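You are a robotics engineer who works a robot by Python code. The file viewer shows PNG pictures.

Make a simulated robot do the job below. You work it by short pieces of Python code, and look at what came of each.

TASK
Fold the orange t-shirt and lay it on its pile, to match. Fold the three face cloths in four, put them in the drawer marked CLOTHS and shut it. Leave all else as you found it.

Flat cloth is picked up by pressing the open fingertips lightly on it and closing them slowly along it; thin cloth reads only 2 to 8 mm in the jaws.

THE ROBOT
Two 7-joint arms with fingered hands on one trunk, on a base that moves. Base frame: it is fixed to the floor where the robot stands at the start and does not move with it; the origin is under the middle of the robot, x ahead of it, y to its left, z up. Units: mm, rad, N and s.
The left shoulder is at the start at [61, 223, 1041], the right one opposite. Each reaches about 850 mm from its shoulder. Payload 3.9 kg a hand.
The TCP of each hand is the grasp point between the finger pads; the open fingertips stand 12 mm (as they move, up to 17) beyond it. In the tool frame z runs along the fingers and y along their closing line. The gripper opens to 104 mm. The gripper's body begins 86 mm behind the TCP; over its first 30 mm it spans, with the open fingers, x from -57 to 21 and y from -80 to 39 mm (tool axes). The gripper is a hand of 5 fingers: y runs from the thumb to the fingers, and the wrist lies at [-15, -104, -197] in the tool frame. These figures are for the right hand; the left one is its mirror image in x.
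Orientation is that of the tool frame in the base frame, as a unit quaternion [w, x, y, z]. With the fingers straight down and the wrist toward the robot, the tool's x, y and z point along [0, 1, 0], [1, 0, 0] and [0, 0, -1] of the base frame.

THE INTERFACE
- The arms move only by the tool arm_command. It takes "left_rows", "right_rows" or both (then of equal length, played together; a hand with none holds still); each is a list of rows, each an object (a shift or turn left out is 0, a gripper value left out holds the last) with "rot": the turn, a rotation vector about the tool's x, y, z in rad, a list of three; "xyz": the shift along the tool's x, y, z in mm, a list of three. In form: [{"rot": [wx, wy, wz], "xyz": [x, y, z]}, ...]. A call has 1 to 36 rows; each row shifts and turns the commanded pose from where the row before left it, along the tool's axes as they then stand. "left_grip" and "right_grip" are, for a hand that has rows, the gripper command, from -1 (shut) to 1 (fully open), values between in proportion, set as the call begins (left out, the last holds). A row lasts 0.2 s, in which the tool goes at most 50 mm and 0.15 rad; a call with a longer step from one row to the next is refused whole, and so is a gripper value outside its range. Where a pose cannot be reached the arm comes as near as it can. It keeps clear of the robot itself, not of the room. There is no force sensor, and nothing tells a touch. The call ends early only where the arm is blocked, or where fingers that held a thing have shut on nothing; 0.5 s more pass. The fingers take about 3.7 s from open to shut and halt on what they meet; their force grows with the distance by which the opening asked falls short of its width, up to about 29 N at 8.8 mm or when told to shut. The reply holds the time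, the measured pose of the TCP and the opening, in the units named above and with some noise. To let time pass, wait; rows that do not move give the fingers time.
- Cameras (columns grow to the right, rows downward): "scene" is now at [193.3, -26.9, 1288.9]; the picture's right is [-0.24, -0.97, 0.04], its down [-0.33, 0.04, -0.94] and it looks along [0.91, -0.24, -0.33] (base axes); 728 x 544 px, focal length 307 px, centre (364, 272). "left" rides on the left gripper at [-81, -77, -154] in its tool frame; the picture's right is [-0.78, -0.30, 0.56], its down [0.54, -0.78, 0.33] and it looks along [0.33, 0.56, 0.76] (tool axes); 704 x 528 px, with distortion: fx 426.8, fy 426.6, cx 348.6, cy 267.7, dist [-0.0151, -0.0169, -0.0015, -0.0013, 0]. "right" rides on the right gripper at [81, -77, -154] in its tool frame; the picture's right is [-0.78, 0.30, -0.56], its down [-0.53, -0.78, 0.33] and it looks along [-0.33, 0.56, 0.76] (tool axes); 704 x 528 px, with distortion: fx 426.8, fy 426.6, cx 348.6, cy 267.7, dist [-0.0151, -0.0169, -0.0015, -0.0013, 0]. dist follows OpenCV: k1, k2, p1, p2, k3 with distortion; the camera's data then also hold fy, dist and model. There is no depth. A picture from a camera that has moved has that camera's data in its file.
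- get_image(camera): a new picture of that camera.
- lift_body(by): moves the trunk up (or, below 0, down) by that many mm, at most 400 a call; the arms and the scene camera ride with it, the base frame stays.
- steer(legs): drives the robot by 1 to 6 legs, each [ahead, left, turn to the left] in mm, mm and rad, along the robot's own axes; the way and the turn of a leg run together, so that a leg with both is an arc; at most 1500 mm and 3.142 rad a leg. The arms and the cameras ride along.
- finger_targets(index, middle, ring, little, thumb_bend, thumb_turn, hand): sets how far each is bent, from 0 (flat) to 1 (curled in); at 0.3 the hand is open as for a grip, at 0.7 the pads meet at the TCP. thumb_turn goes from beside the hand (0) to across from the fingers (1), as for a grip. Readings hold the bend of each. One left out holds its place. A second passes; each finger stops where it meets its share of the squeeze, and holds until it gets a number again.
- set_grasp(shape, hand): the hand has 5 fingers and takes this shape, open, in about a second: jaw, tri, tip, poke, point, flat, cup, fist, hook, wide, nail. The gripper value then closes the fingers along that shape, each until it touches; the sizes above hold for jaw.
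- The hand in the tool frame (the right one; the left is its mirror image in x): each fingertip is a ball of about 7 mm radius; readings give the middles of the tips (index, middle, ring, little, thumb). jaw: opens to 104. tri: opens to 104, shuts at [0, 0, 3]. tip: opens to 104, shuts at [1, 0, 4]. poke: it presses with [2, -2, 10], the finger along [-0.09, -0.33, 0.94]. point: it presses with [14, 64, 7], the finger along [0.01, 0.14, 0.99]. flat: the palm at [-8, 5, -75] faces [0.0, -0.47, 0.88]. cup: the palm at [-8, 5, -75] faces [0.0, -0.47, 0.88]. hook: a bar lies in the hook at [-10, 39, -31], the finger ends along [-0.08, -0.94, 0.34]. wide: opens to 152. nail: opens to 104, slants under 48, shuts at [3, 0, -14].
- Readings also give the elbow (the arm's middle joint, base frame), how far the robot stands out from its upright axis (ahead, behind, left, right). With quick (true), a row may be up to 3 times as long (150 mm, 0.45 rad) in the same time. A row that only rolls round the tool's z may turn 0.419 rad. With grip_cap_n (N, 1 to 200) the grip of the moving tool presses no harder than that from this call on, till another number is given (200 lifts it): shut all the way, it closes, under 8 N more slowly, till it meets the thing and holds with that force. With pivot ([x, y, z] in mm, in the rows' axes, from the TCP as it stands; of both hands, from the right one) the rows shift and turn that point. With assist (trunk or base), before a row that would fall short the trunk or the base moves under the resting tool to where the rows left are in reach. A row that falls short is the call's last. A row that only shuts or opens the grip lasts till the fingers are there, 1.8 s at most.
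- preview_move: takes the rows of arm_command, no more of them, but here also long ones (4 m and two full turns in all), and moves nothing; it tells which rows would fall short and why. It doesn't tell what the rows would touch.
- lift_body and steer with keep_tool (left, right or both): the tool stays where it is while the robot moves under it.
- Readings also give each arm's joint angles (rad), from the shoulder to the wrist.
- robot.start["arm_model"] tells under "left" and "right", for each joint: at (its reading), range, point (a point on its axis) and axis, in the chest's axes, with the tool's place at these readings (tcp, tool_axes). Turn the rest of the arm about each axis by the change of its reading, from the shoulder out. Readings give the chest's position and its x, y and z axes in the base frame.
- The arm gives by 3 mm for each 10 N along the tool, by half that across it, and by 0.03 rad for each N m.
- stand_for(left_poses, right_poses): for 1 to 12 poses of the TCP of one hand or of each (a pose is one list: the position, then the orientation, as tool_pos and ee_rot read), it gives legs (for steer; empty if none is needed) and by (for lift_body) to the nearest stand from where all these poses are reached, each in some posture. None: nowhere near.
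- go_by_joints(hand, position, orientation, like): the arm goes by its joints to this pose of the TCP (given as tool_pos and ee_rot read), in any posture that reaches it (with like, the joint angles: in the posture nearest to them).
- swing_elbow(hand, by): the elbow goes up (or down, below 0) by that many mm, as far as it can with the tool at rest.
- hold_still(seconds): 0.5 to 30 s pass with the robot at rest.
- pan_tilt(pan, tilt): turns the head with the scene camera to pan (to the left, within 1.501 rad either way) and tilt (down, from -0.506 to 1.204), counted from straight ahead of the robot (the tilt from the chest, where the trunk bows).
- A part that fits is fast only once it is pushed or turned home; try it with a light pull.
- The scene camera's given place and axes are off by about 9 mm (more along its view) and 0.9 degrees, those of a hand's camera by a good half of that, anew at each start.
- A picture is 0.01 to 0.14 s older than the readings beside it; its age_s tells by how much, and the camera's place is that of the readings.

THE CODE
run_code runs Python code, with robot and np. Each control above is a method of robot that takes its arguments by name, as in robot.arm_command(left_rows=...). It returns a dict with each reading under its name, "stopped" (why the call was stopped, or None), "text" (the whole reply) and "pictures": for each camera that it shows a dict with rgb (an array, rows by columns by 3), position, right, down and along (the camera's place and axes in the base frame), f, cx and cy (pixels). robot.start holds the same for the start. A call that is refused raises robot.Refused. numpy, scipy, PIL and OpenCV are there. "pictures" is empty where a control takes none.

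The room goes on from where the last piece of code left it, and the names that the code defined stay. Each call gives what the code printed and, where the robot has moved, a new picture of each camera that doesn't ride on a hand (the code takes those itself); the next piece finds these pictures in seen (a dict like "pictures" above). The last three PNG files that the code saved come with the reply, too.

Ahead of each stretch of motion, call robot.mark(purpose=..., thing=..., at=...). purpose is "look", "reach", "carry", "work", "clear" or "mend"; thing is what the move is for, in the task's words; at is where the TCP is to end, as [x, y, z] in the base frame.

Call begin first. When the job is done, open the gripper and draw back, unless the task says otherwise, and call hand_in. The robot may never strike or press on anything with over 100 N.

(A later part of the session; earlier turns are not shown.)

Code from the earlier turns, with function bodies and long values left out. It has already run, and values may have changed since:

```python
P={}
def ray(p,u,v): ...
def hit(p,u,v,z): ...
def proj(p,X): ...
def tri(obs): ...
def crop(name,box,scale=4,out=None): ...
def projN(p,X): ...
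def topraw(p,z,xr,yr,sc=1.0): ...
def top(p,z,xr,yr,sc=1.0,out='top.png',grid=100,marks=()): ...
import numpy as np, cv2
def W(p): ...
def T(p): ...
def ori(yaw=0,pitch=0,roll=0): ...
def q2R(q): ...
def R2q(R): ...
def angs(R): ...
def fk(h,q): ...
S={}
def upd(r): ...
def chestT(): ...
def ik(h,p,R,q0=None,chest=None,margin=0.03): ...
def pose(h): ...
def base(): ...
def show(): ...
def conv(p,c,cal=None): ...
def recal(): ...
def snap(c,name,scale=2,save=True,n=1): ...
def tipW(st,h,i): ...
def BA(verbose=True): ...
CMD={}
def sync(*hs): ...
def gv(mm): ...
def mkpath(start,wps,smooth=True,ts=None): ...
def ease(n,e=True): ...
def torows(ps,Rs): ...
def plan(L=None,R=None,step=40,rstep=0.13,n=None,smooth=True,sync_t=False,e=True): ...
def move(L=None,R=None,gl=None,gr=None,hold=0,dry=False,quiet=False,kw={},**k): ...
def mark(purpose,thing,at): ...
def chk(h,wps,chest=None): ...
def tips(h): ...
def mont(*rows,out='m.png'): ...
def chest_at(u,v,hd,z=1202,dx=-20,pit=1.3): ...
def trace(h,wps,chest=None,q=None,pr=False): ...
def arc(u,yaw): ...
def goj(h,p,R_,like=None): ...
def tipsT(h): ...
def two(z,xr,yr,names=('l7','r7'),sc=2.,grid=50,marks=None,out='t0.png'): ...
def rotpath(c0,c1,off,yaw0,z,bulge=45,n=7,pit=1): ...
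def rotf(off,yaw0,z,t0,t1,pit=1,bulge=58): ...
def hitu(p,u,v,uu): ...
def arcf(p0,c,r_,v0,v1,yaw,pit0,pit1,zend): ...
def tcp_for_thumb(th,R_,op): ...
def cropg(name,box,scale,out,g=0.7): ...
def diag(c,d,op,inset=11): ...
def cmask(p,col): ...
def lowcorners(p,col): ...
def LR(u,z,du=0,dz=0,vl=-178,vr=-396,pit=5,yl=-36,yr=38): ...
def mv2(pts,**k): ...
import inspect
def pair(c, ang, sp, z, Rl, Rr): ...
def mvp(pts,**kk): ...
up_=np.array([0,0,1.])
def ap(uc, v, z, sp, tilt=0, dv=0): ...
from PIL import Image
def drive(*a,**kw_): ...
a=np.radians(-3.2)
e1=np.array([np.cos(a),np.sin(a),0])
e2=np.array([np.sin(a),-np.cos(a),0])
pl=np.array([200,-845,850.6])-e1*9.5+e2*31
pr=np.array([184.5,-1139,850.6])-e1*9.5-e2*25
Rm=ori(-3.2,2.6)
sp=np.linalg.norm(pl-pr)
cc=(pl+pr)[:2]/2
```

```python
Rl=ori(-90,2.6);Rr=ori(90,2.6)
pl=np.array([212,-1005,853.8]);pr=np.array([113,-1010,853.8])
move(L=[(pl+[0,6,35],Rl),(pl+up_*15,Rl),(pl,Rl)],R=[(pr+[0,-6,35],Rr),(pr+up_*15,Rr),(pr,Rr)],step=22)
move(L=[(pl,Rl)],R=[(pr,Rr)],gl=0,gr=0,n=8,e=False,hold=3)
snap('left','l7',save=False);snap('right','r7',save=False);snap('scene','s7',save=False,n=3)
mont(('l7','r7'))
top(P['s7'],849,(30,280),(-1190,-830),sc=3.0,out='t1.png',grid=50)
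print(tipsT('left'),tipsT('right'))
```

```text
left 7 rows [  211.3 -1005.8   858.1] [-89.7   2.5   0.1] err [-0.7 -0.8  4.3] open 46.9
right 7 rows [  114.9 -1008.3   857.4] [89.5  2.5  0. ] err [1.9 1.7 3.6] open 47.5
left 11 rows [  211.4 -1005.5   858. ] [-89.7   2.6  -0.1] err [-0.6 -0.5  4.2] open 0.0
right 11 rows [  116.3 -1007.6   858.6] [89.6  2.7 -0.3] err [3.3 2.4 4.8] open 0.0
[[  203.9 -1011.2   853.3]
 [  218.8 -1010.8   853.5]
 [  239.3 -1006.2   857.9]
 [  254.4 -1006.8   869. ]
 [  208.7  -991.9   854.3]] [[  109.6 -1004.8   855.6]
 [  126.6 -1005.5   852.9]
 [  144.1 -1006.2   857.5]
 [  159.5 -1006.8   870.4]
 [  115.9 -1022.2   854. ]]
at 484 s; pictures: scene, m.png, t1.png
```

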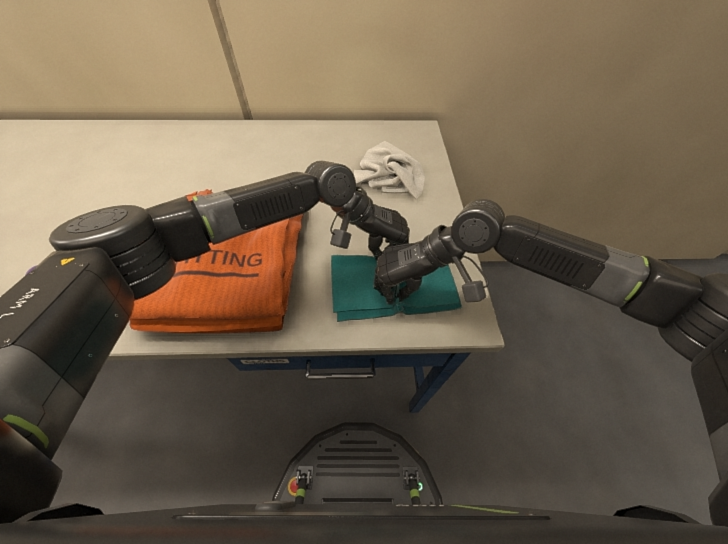

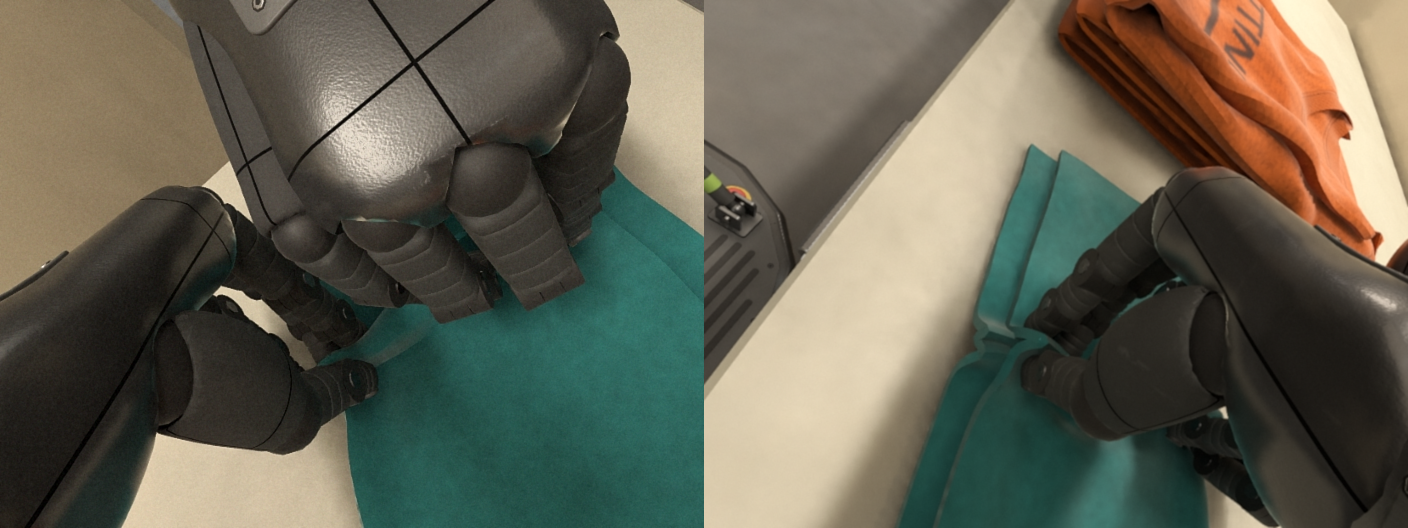

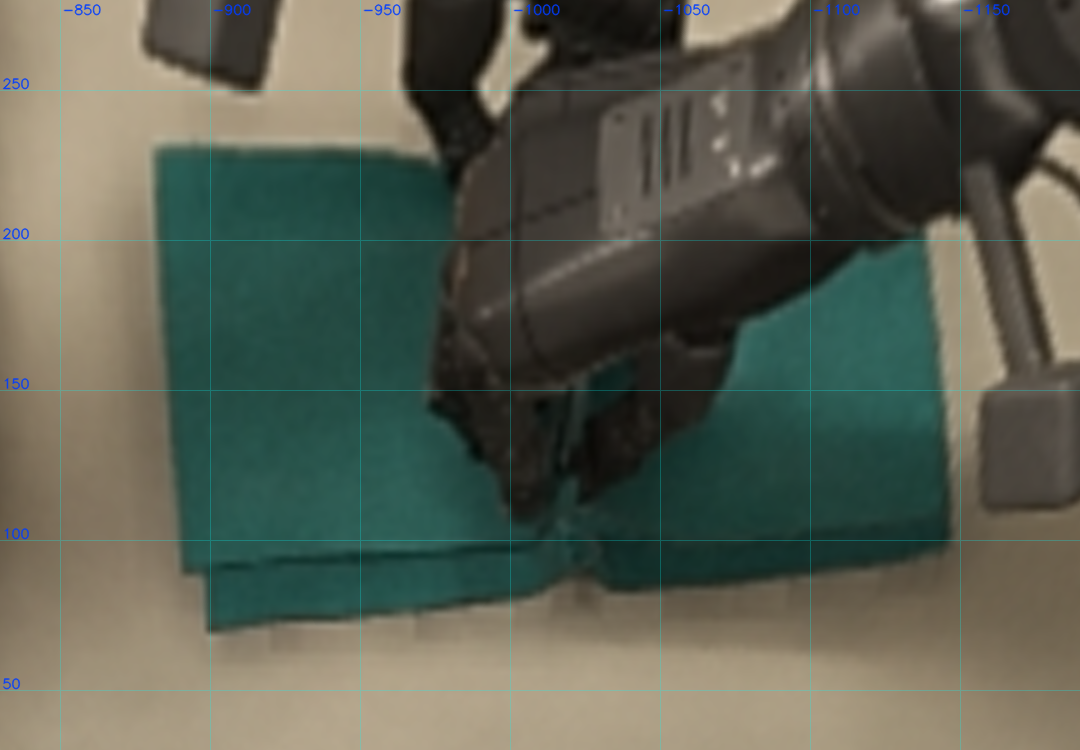

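```python
mark('work','teal face cloth: second fold',(160,-1075,872))
def ap(uc,v,z,sp,tilt=0,dv=0):
    return ((uc+sp/2,v+dv,z),ori(-90,tilt)),((uc-sp/2,v-dv,z),ori(90,-tilt))
w1=[ap(162,-1005,905,99,0,1),ap(140,-965,985,101,0,-2),ap(118,-915,1018,102,-8,-3)]
w2=[ap(118,-925,1004,102,-24,-3),ap(118,-972,978,102,-28,-3),ap(118,-1022,930,102,-28,-3),ap(118,-1077,872,102,-28,-3)]
r=mvp(w1+w2,dry=True,step=45,rstep=0.14)
mvp(w1,step=28)
snap('left','l8',save=False);snap('right','r8',save=False);snap('scene','s8',save=False)
mont(('l8','r8'))
crop('s8',(250,160,470,380),4,'c1.png')
```

```text
16 rows; every row is in reach
left fingertips at the last pose, as now bent (base frame): [[784.0, -1186.0, 866.0], [799.0, -1188.0, 867.0], [819.0, -1188.0, 873.0], [833.0, -1197.0, 882.0], [790.0, -1171.0, 876.0]]
right fingertips at the last pose, as now bent (base frame): [[686.0, -1159.0, 870.0], [702.0, -1162.0, 869.0], [720.0, -1167.0, 872.0], [734.0, -1174.0, 884.0], [690.0, -1176.0, 863.0]]
left 9 rows [ 167.5 -917.2 1018.8] [-90.   -7.7  -0. ] err [-1.5  0.8  0.8] open 0.0
right 9 rows [  69.3 -909.9 1018.3] [89.7  7.8 -0.2] err [2.3 2.1 0.3] open 0.0
at 487 s; pictures: scene, m.png, c1.png
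```

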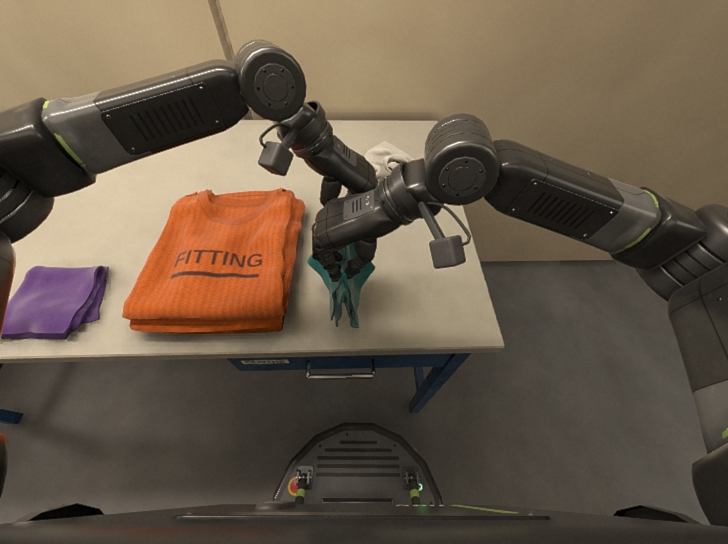

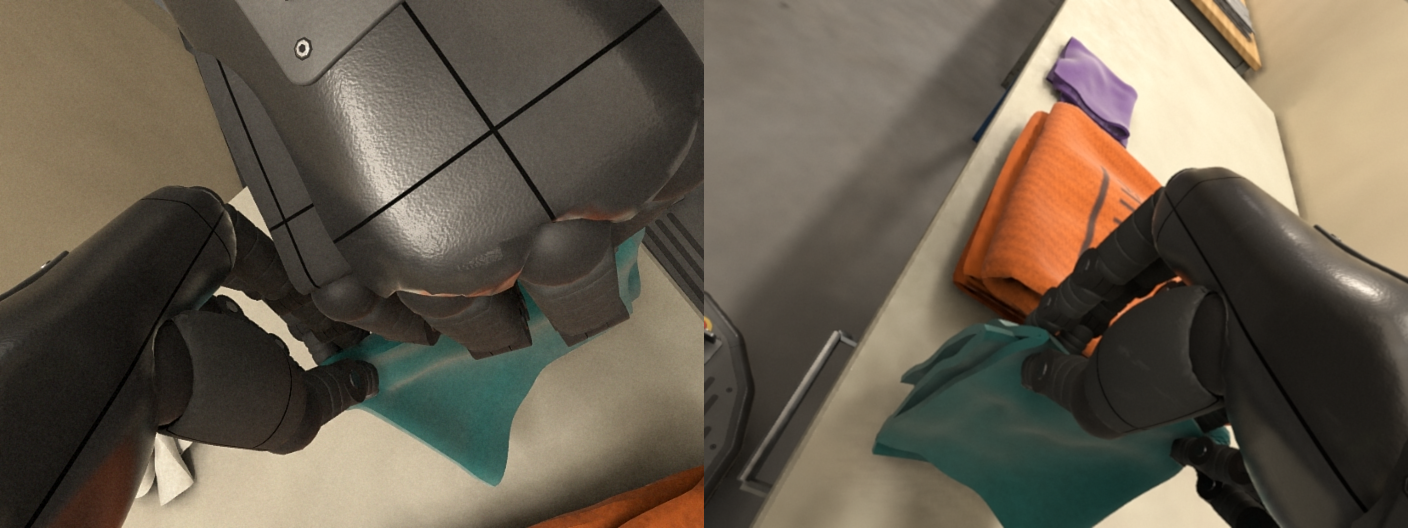

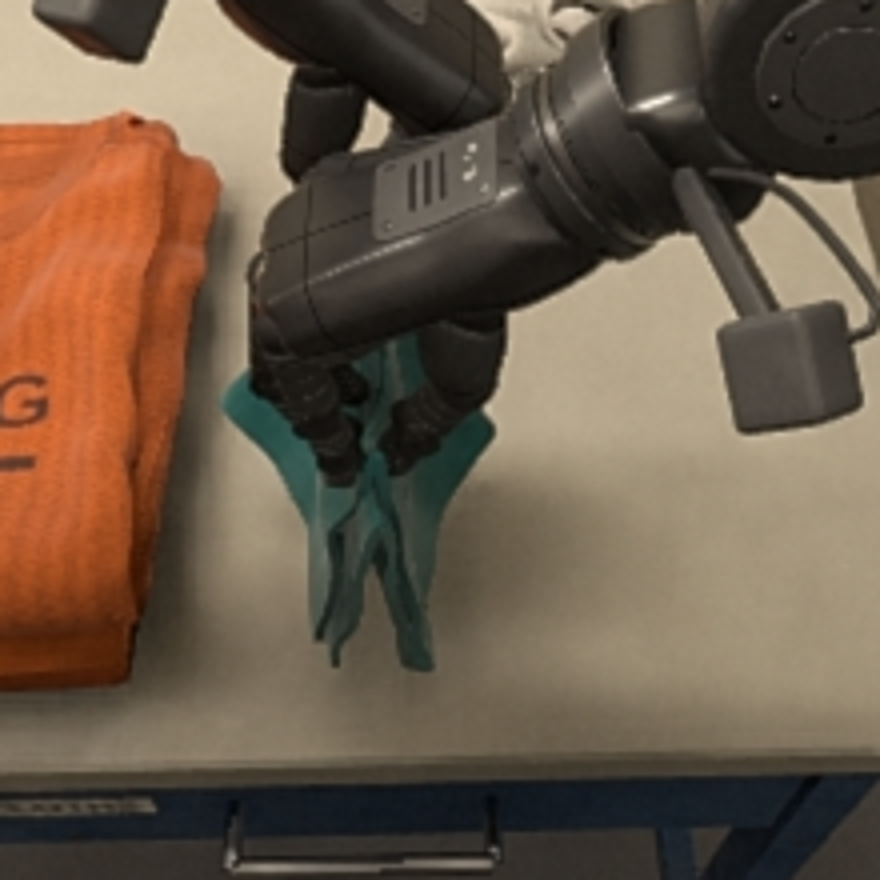

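```python
mvp([ap(118,-915,1003,102,-30,-3),ap(118,-955,980,102,-32,-3),ap(118,-990,962,102,-32,-3)],step=20)
snap('left','l8',save=False);snap('right','r8',save=False);snap('scene','s8',save=False)
mont(('l8','r8'))
crop('s8',(280,160,500,380),4,'c1.png')
```

```text
left 16 rows [ 168.2 -993.4  962.4] [-89.8 -32.    0.1] err [-0.8 -0.4  0.4] open 0.0
right 16 rows [  69.3 -985.8  961.6] [90.  31.9 -0.3] err [ 2.3  1.2 -0.4] open 0.0
at 491 s; pictures: scene, m.png, c1.png
```

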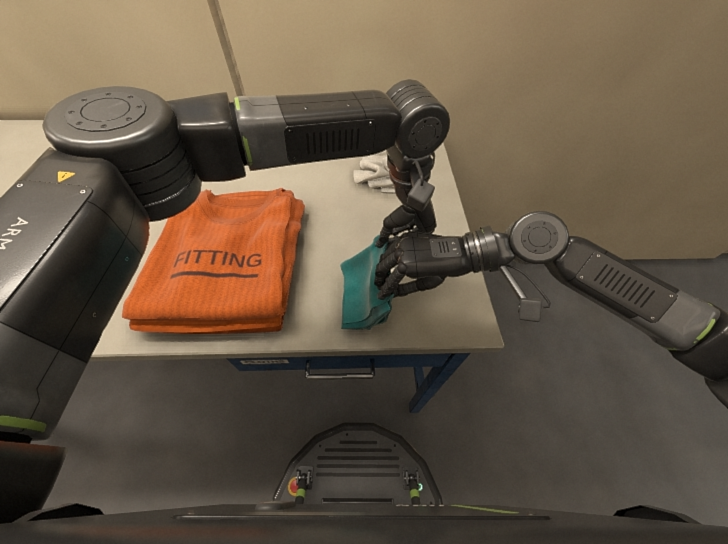

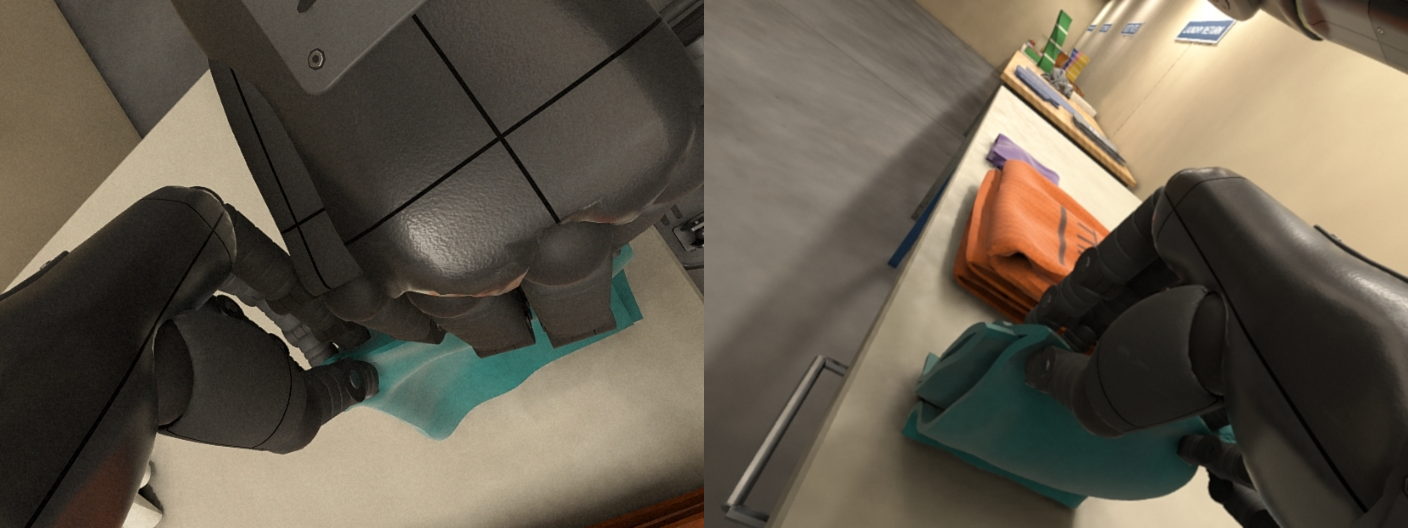

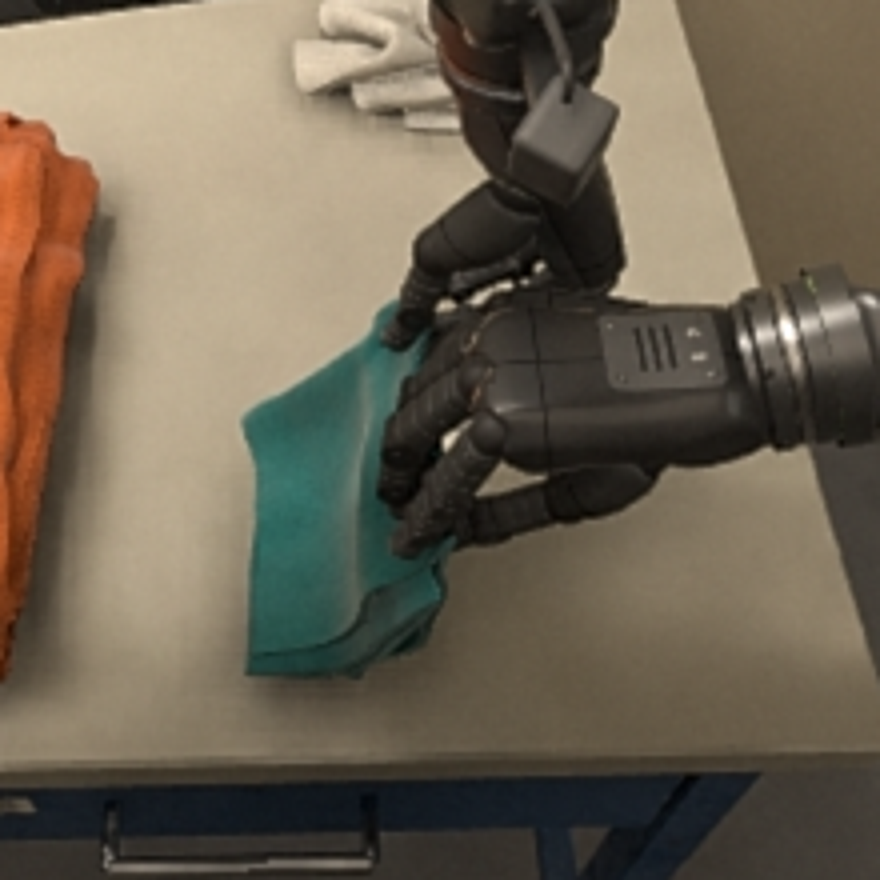

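```python
snap('right','r8',save=False,n=3)
crop('r8',(170,300,550,528),3.5,'c1.png')
for px in [(200,432),(381,503),(210,420),(220,395),(425,497),(226,355)]:
    print(px,hit(P['r8'],*px,845))
```

```text
(200, 432) [  55.5 -966.   845. ]
(381, 503) [ 193.1 -957.5  845. ]
(210, 420) [  59.  -955.6  845. ]
(220, 395) [  60.4 -934.9  845. ]
(425, 497) [ 241.6 -935.2  845. ]
(226, 355) [  56.1 -900.   845. ]
at 491 s; pictures: c1.png
```

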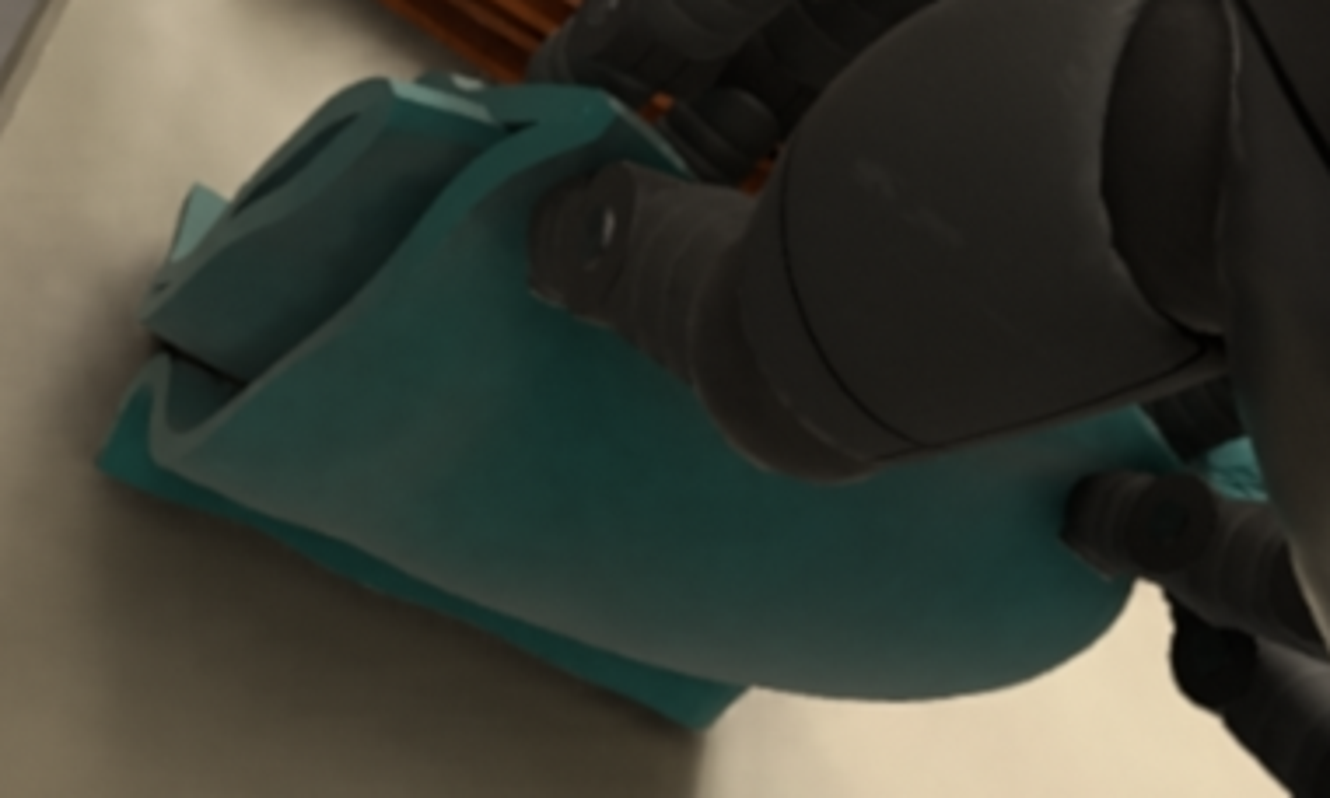

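```python
mark('mend','teal face cloth: lowest layer curled under',(169,-930,1010))
def ap2(uc,v,z,sp,tl,tr,dv=0):
    return ((uc+sp/2,v+dv,z),ori(-90,tl)),((uc-sp/2,v-dv,z),ori(90,-tr))
w=[ap2(118,-975,992,102,-40,-44,-3),ap2(118,-930,1008,102,-50,-56,-3)]
chk('left',[p[0] for p in w]);chk('right',[p[1] for p in w])
r=mvp(w,dry=True)
```

```text
left [ 169. -978.  992.] [-90. -40.   0.] e 0.0 0.000 [1.68, -0.01, -1.67, 1.23, 1.67, -1.55, -0.32]
left [ 169. -933. 1008.] [-90. -50.   0.] e 0.0 0.000 [1.73, 0.01, -1.73, 1.26, 1.68, -1.68, -0.32]
right [  67. -972.  992.] [90. 44.  0.] e 0.0 0.000 [0.64, 0.85, -0.84, 2.0, 2.19, -0.78, -1.17]
right [  67. -927. 1008.] [90. 56.  0.] e 0.0 0.000 [0.53, 0.69, -0.78, 1.95, 2.27, -0.74, -1.31]
5 rows; every row is in reach
left fingertips at the last pose, as now bent (base frame): [[803.0, -1036.0, 1002.0], [819.0, -1039.0, 1004.0], [836.0, -1041.0, 1009.0], [850.0, -1053.0, 1015.0], [807.0, -1026.0, 1016.0]]
right fingertips at the last pose, as now bent (base frame): [[704.0, -1011.0, 1008.0], [724.0, -1014.0, 1007.0], [738.0, -1021.0, 1008.0], [751.0, -1033.0, 1016.0], [710.0, -1023.0, 995.0]]
at 491 s; pictures: scene
```

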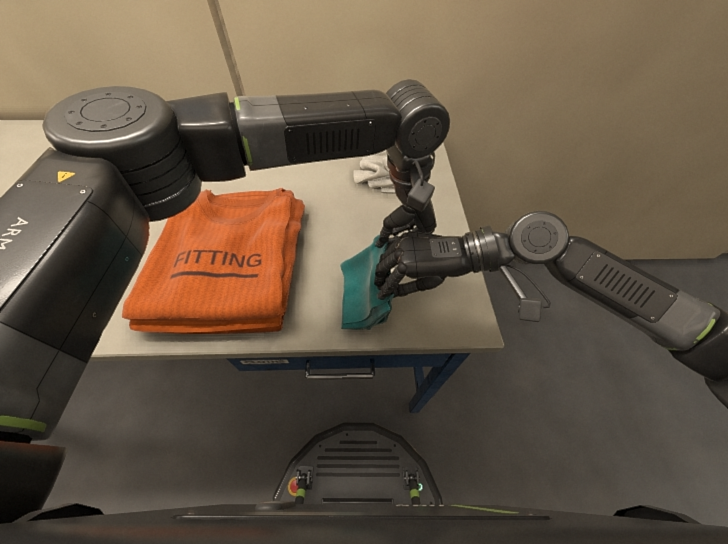

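```python
w=[ap2(118,-980,992,102,-40,-44,-3),ap2(118,-952,1004,102,-50,-56,-3)]
mvp(w,step=25)
snap('left','l8',save=False);snap('right','r8',save=False,n=2);snap('scene','s8',save=False,n=2)
mont(('l8','r8'))
crop('s8',(270,180,450,360),5,'c1.png')
show()
```

```text
left 5 rows [ 168.7 -955.5 1004.4] [-89.8 -49.8  -0.1] err [-0.3 -0.5  0.4] open 0.0
right 5 rows [  69.4 -948.9 1004.1] [90.  55.6 -0.1] err [2.4 0.1 0.1] open 0.0
left [ 168.7 -955.5 1004.4] [-89.8 -49.8  -0.1] open 0.0 q [1.69, -0.04, -1.68, 1.2, 1.64, -1.71, -0.31] elb [  70.4 -756.4 1231. ]
right [  69.4 -948.9 1004.1] [90.  55.6 -0.1] open 0.0 q [0.53, 0.75, -0.78, 1.95, 2.35, -0.76, -1.37] elb [ -135.3 -1376.8   991. ]
base [-275.4 -934.    -1.4] chest [-297.5 -937.5 1201. ] pitch 1.4 trunk [-316.0, 75.0] t 492.8 None
at 494 s; pictures: scene, m.png, c1.png
```

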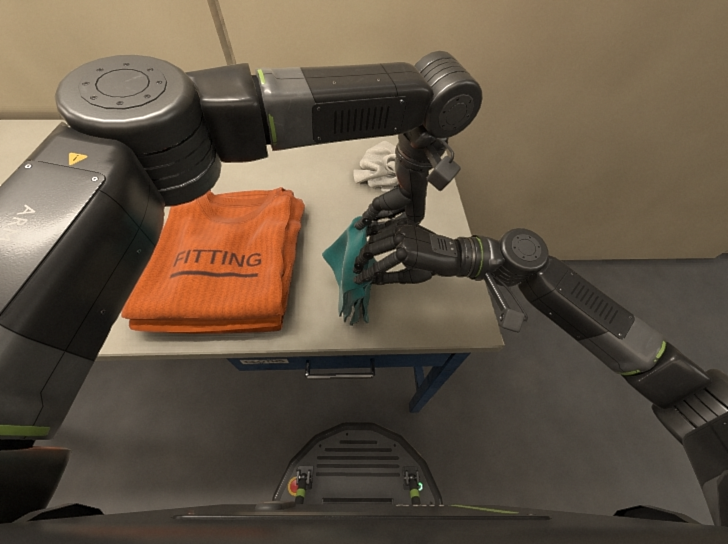

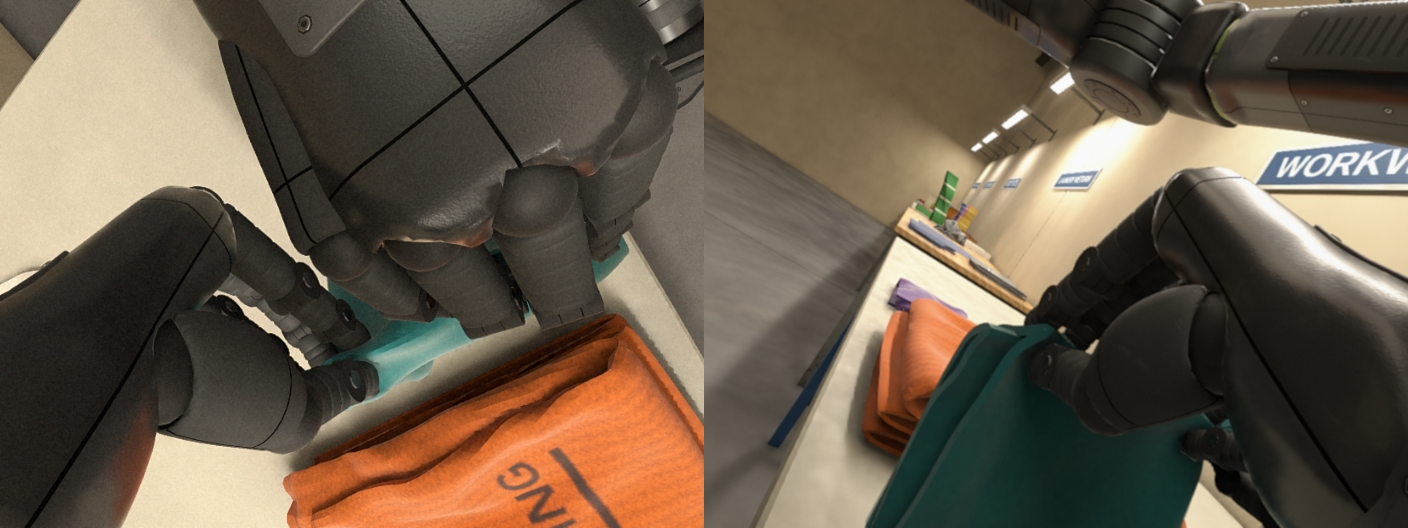

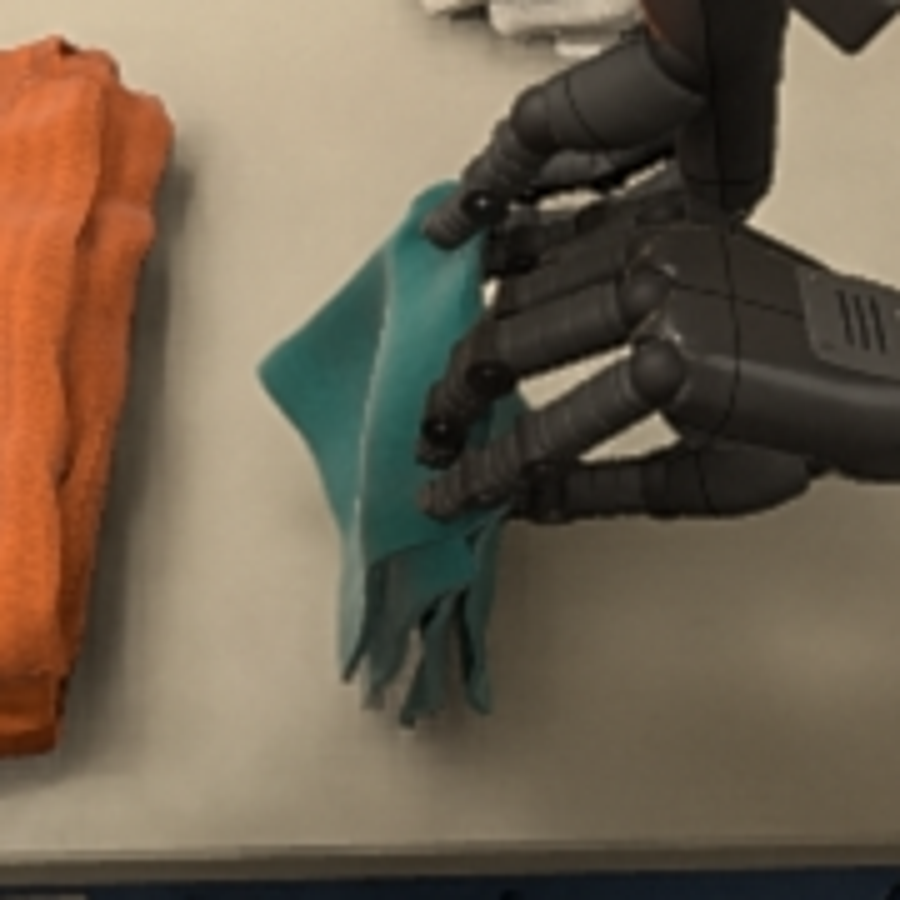

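```python
for u_ in (45,55,65): print(u_,hitu(P['s8'],351.6,325,u_),hitu(P['s8'],368,322.4,u_))
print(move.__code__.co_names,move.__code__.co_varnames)
print(CMD)
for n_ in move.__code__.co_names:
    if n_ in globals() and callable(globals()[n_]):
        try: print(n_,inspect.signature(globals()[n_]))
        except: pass
```

```text
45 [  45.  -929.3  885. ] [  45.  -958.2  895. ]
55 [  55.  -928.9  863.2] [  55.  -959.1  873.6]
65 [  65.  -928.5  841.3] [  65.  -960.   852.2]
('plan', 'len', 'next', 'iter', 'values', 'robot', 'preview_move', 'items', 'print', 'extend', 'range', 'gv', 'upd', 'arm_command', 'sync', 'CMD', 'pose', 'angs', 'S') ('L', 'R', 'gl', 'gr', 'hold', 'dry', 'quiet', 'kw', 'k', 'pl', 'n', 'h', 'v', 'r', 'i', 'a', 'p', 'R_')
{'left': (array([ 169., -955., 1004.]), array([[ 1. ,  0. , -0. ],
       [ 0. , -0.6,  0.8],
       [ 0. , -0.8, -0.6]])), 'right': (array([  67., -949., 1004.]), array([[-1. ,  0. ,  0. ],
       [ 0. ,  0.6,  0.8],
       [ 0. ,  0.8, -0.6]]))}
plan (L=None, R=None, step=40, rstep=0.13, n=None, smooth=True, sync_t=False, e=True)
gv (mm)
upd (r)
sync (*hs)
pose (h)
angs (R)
at 494 s; pictures: none, as the robot has not moved
```

```python
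from scipy.spatial.transform import Rotation as Rot
def rawrows(h,poses):
    p,R_=CMD[h];rows=[]
    for q,Q in poses:
        q=np.array(q,float)
        rows.append({'xyz':[float(x) for x in R_.T@(q-p)],'rot':[float(x) for x in Rot.from_matrix(R_.T@Q).as_rotvec()]})
        p,R_=q,Q
    return rows
def quickmv(pts,dry=False):
    L=rawrows('left',[p[0] for p in pts]);R_=rawrows('right',[p[1] for p in pts])
    if dry:
        print(robot.preview_move(left_rows=L,right_rows=R_)['text'][:300]);return
    r=upd(robot.arm_command(left_rows=L,right_rows=R_,quick=True))
    if S.get('stopped'): print('STOPPED',S['stopped']);sync()
    else:
        CMD['left']=(np.array(pts[-1][0][0],float),pts[-1][0][1]);CMD['right']=(np.array(pts[-1][1][0],float),pts[-1][1][1])
    show()
q=[ap2(118,-1032,958,102,-48,-52,-3),ap2(118,-1080,912,102,-40,-42,-3),ap2(118,-1103,886,102,-33,-33,-3),ap2(118,-1114,873,102,-28,-28,-3)]
chk('left',[p[0] for p in q]);chk('right',[p[1] for p in q])
quickmv(q,dry=True)
print(rawrows('left',[p[0] for p in q]))
```

```text
left [  169. -1035.   958.] [-90. -48.   0.] e 0.0 0.000 [1.59, -0.32, -1.71, 0.83, 1.59, -1.64, -0.4]
left [  169. -1083.   912.] [-90. -40.   0.] e 4.1 0.010 [1.44, -0.37, -1.57, 0.74, 1.41, -1.54, -0.43]
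left [  169. -1106.   886.] [-90. -33.   0.] e 3.2 0.008 [1.39, -0.37, -1.57, 0.72, 1.42, -1.41, -0.45]
left [  169. -1117.   873.] [-90. -28.   0.] e 0.0 0.000 [1.36, -0.37, -1.55, 0.71, 1.42, -1.33, -0.47]
right [   67. -1029.   958.] [90. 52. -0.] e 0.0 0.000 [0.4, 0.89, -0.67, 1.85, 2.46, -0.96, -1.54]
right [   67. -1077.   912.] [90. 42.  0.] e 0.0 0.000 [0.41, 0.98, -0.7, 1.79, 2.39, -1.02, -1.56]
right [   67. -1100.   886.] [90. 33.  0.] e 0.0 0.000 [0.45, 1.03, -0.75, 1.79, 2.26, -1.02, -1.5]
right [   67. -1111.   873.] [90. 28.  0.] e 0.0 0.000 [0.48, 1.04, -0.79, 1.8, 2.19, -1.01, -1.45]
every row is in reach
left fingertips at the last pose, as now bent (base frame): [[781.0, -1221.0, 868.0], [797.0, -1224.0, 871.0], [815.0, -1224.0, 874.0], [829.0, -1233.0, 884.0], [785.0, -1207.0, 877.0]]
right fingertips at the last pose, as now bent (base frame): [[681.0, -1194.0, 871.0], [701.
[{'xyz': [-1.7763568394002508e-14, 86.66105315839624, -31.715325403937356], 'rot': [-0.03490658503988647, 3.110889557318138e-33, -2.3363874270691136e-34]}, {'xyz': [-1.0658141036401501e-14, 66.30293107718532, -4.890943730407454], 'rot': [-0.13962634015954645, 4.417321658556104e-33, 2.893116186824355e-33]}, {'xyz': [-5.10702591327572e-15, 34.33150004358652, 5.133040498303025], 'rot': [-0.12217304763960306, 0.0, 0.0]}, {'xyz': [-2.4424906541753444e-15, 16.305683702595015, 4.911687998125215], 'rot': [-0.08726646259971643, 0.0, 0.0]}]
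at 494 s; pictures: scene
```

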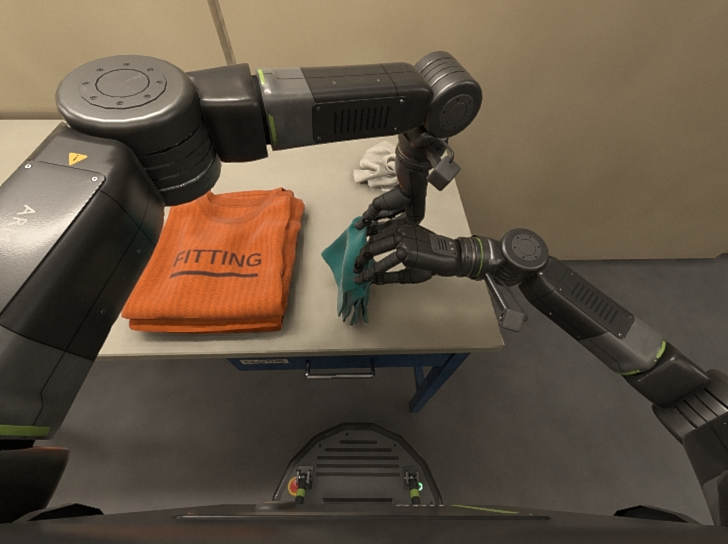

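```python
q=[ap2(118,-1028,958,102,-43,-50,-3),ap2(118,-1064,924,102,-33,-40,-3)]
chk('left',[p[0] for p in q])
quickmv(q)
snap('left','l8',save=False);snap('right','r8',save=False,n=2);snap('scene','s8',save=False,n=2)
mont(('l8','r8'))
crop('s8',(300,200,480,360),5,'c1.png')
```

```text
left [  169. -1031.   958.] [-90. -43.  -0.] e 0.0 0.000 [1.59, -0.23, -1.68, 0.96, 1.6, -1.58, -0.36]
left [  169. -1067.   924.] [-90. -33.   0.] e 0.0 0.000 [1.52, -0.22, -1.65, 0.96, 1.57, -1.41, -0.37]
left [  168.9 -1066.    924.8] [-89.7 -32.9  -0.3] open 0.0 q [1.48, -0.21, -1.59, 0.98, 1.51, -1.45, -0.36] elb [  58.5 -808.2 1168.1]
right [   69.2 -1057.8   923.7] [89.7 40.2 -0.1] open 0.0 q [0.46, 0.98, -0.74, 1.86, 2.32, -0.95, -1.46] elb [ -173.6 -1425.8  1032. ]
base [-275.4 -934.1   -1.4] chest [-297.6 -937.6 1202.2] pitch 1.3 trunk [-316.0, 75.0] t 495.0 None
at 495 s; pictures: scene, m.png, c1.png
```

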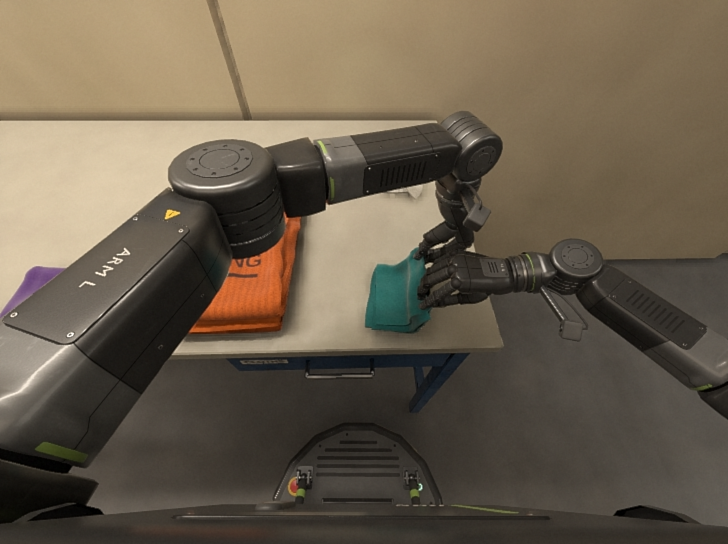

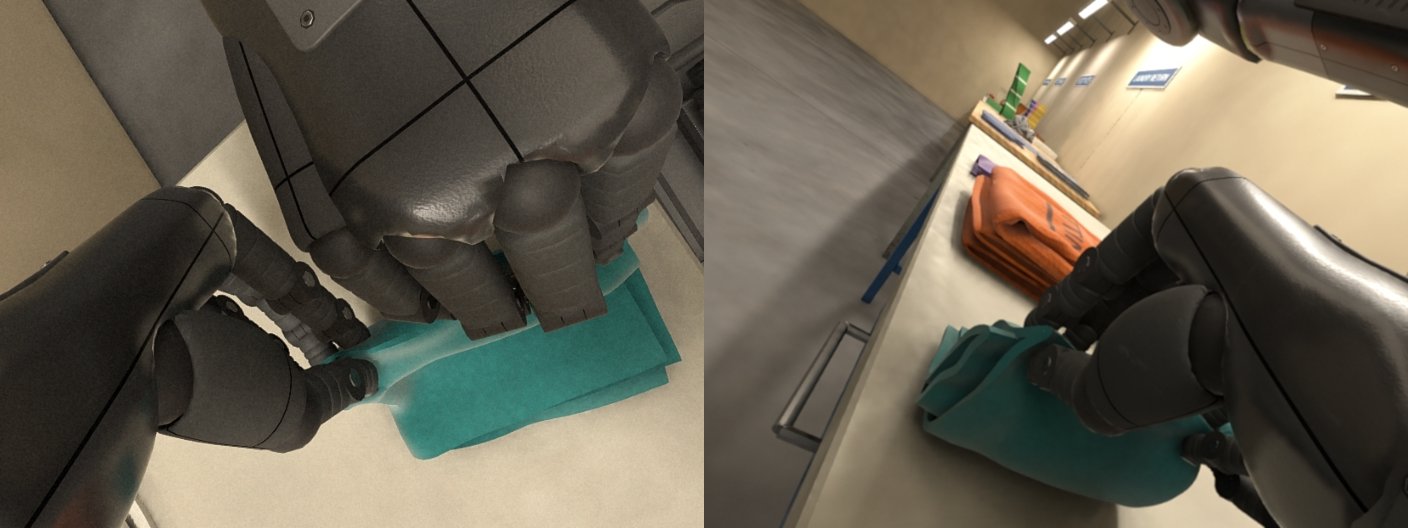

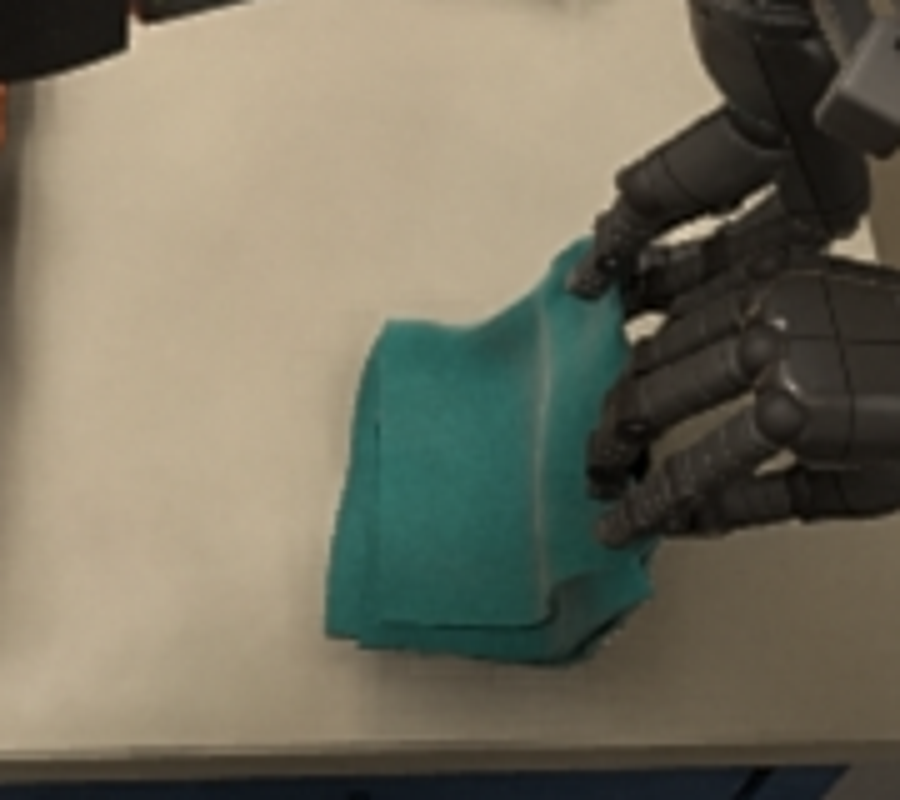

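```python
snap('right','r8',save=False,n=5)
im=P['r8']['rgb'][300:470,190:360].astype(float)
im=np.clip((im/255.)**0.6*300,0,255).astype(np.uint8)
Image.fromarray(im).resize((1190,1190),Image.BICUBIC).save('c1.png')
```

```text
at 495 s; pictures: c1.png
```

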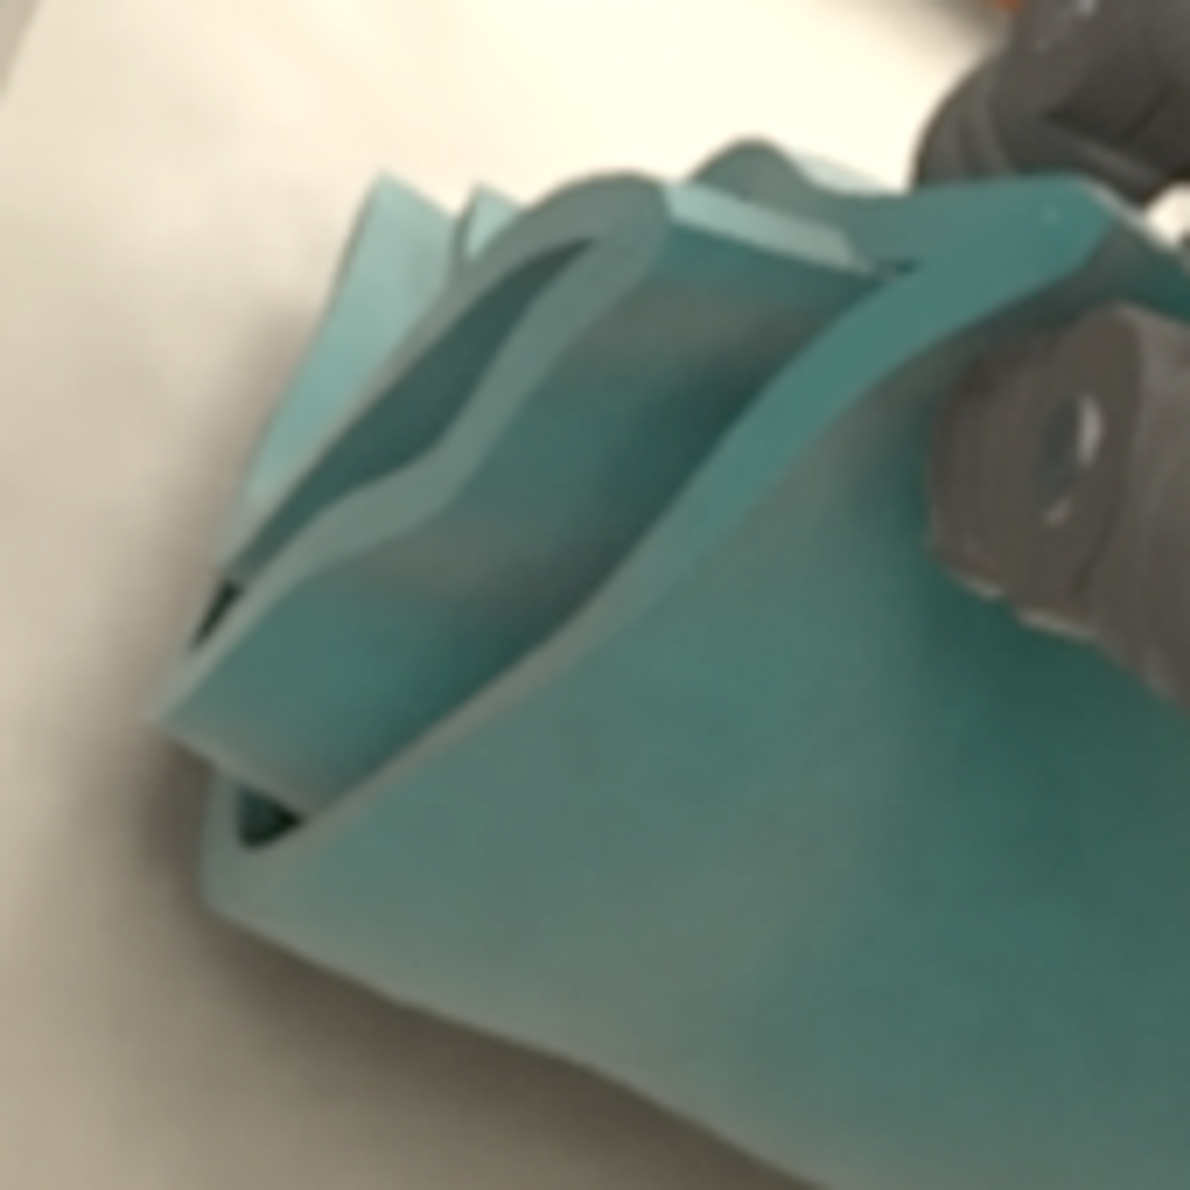

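```python
mark('work','teal face cloth: second fold',(169,-1112,873))
mvp([ap2(118,-1110,873,102,-22,-26,-3)],step=20)
mark('clear','teal face cloth',(170,-900,1000))
mvp([ap2(118,-1114,874,103,-16,-18,-3)],gl=40,gr=40,n=5,e=False)
move(L=[((172,-1112,918),ori(-88,-10)),((160,-990,975),ori(-65,0)),((130,-850,1000),ori(-45,8))],
     R=[((66,-1125,918),ori(88,12)),((80,-1160,975),ori(60,8)),((130,-1190,1020),ori(35,10))],gl=44,gr=44,step=50)
snap('left','l7',save=False,n=2);snap('right','r7',save=False,n=2);snap('scene','s7',save=False,n=4)
mont(('l7','r7'))
top(P['s7'],854,(0,260),(-1180,-920),sc=3.5,out='t1.png',grid=50)
```

```text
left 5 rows [  168.8 -1113.9   873.9] [-89.8 -21.9   0.1] err [-0.2 -0.9  0.9] open 0.0
right 5 rows [   69.1 -1106.1   872.7] [89.8 25.9 -0.1] err [ 2.1  0.9 -0.3] open 0.0
left 5 rows [  169.6 -1116.8   875. ] [-89.9 -16.   -0.2] err [0.1 0.2 1. ] open 40.9
right 5 rows [   67.6 -1109.1   873.4] [90.  18.  -0.1] err [ 1.1  1.9 -0.6] open 40.4
left 11 rows [ 129.7 -850.1 1000.1] [-44.9   7.9   0.1] err [-0.3 -0.1  0.1] open 44.2
right 11 rows [  130.4 -1188.4  1020.2] [34.9 10.3  0. ] err [0.4 1.6 0.2] open 43.5
at 502 s; pictures: scene, m.png, t1.png
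```

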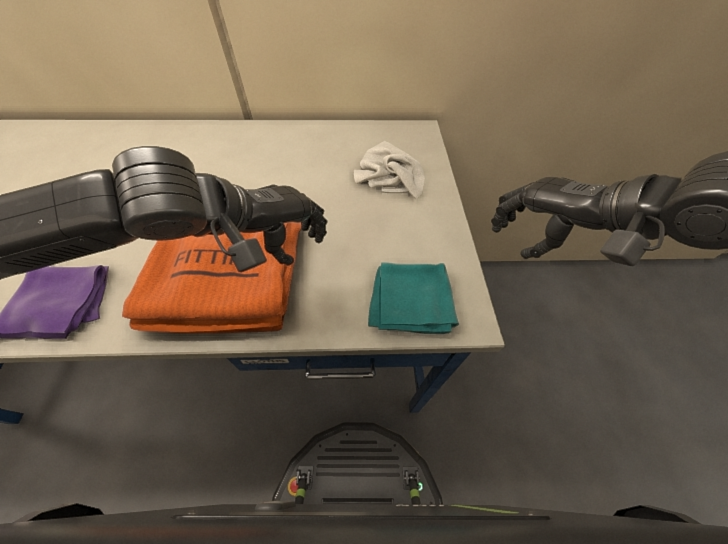

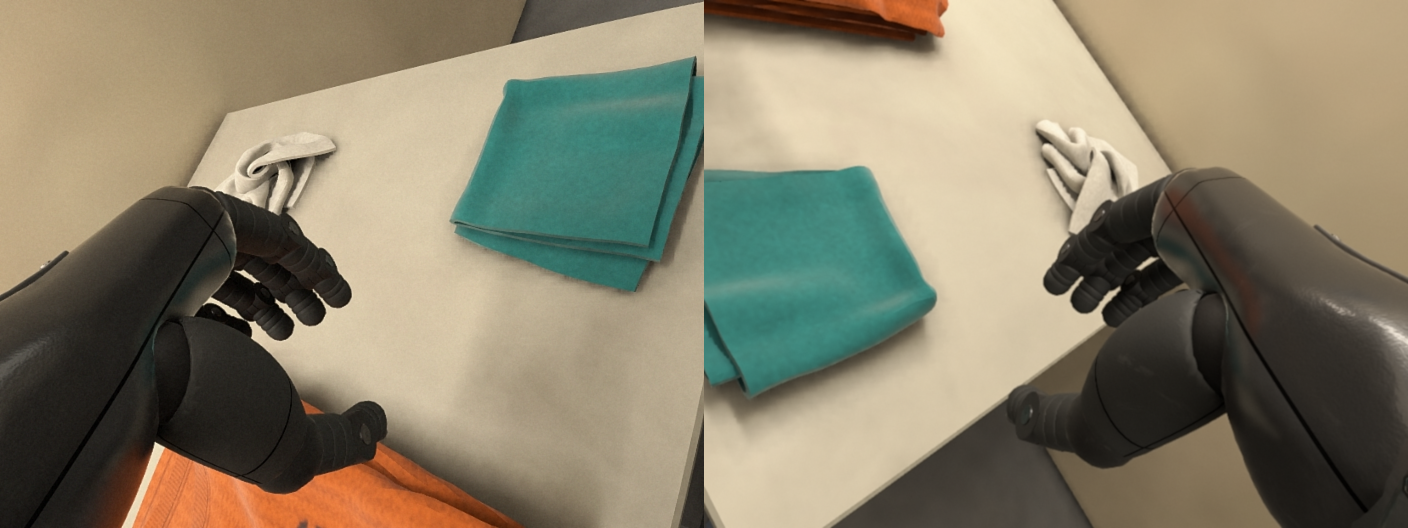

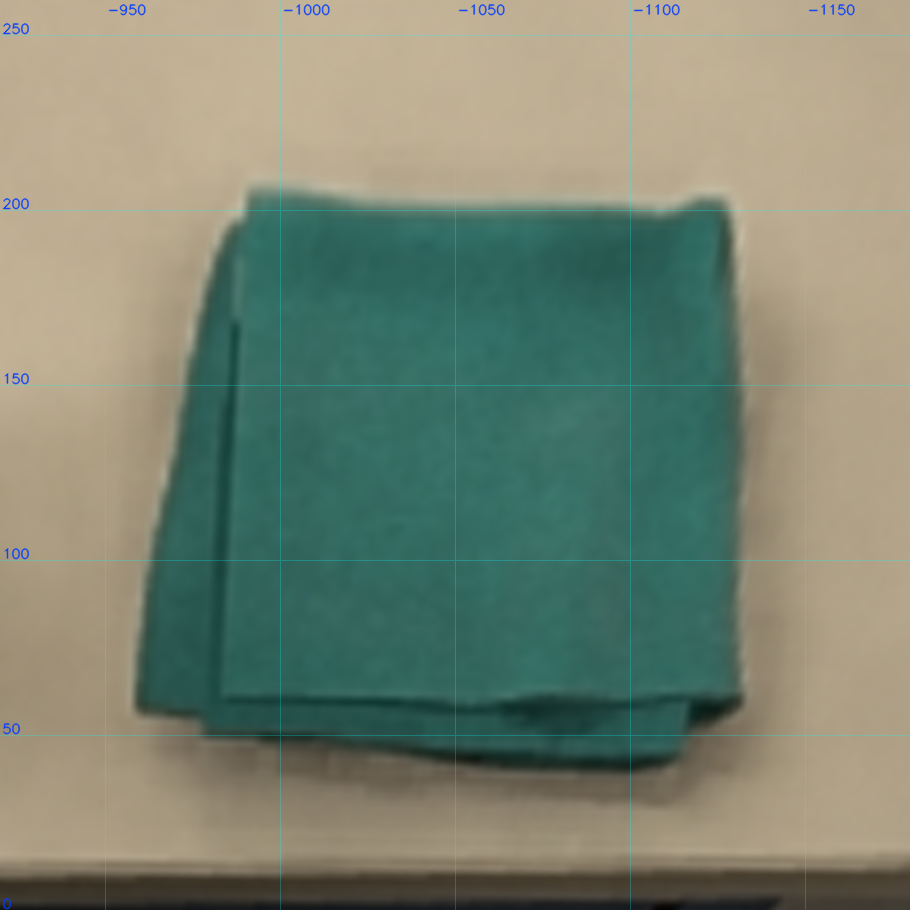

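```python
snap('left','l7',save=False,n=5);snap('right','r7',save=False,n=4);snap('scene','s7',save=False,n=6)
crop('l7',(430,170,704,310),4.5,'c1.png')
crop('l7',(200,115,350,225),8,'c2.png')
crop('s7',(340,130,440,210),12,'c3.png')
```

```text
at 502 s; pictures: c1.png, c2.png, c3.png
```

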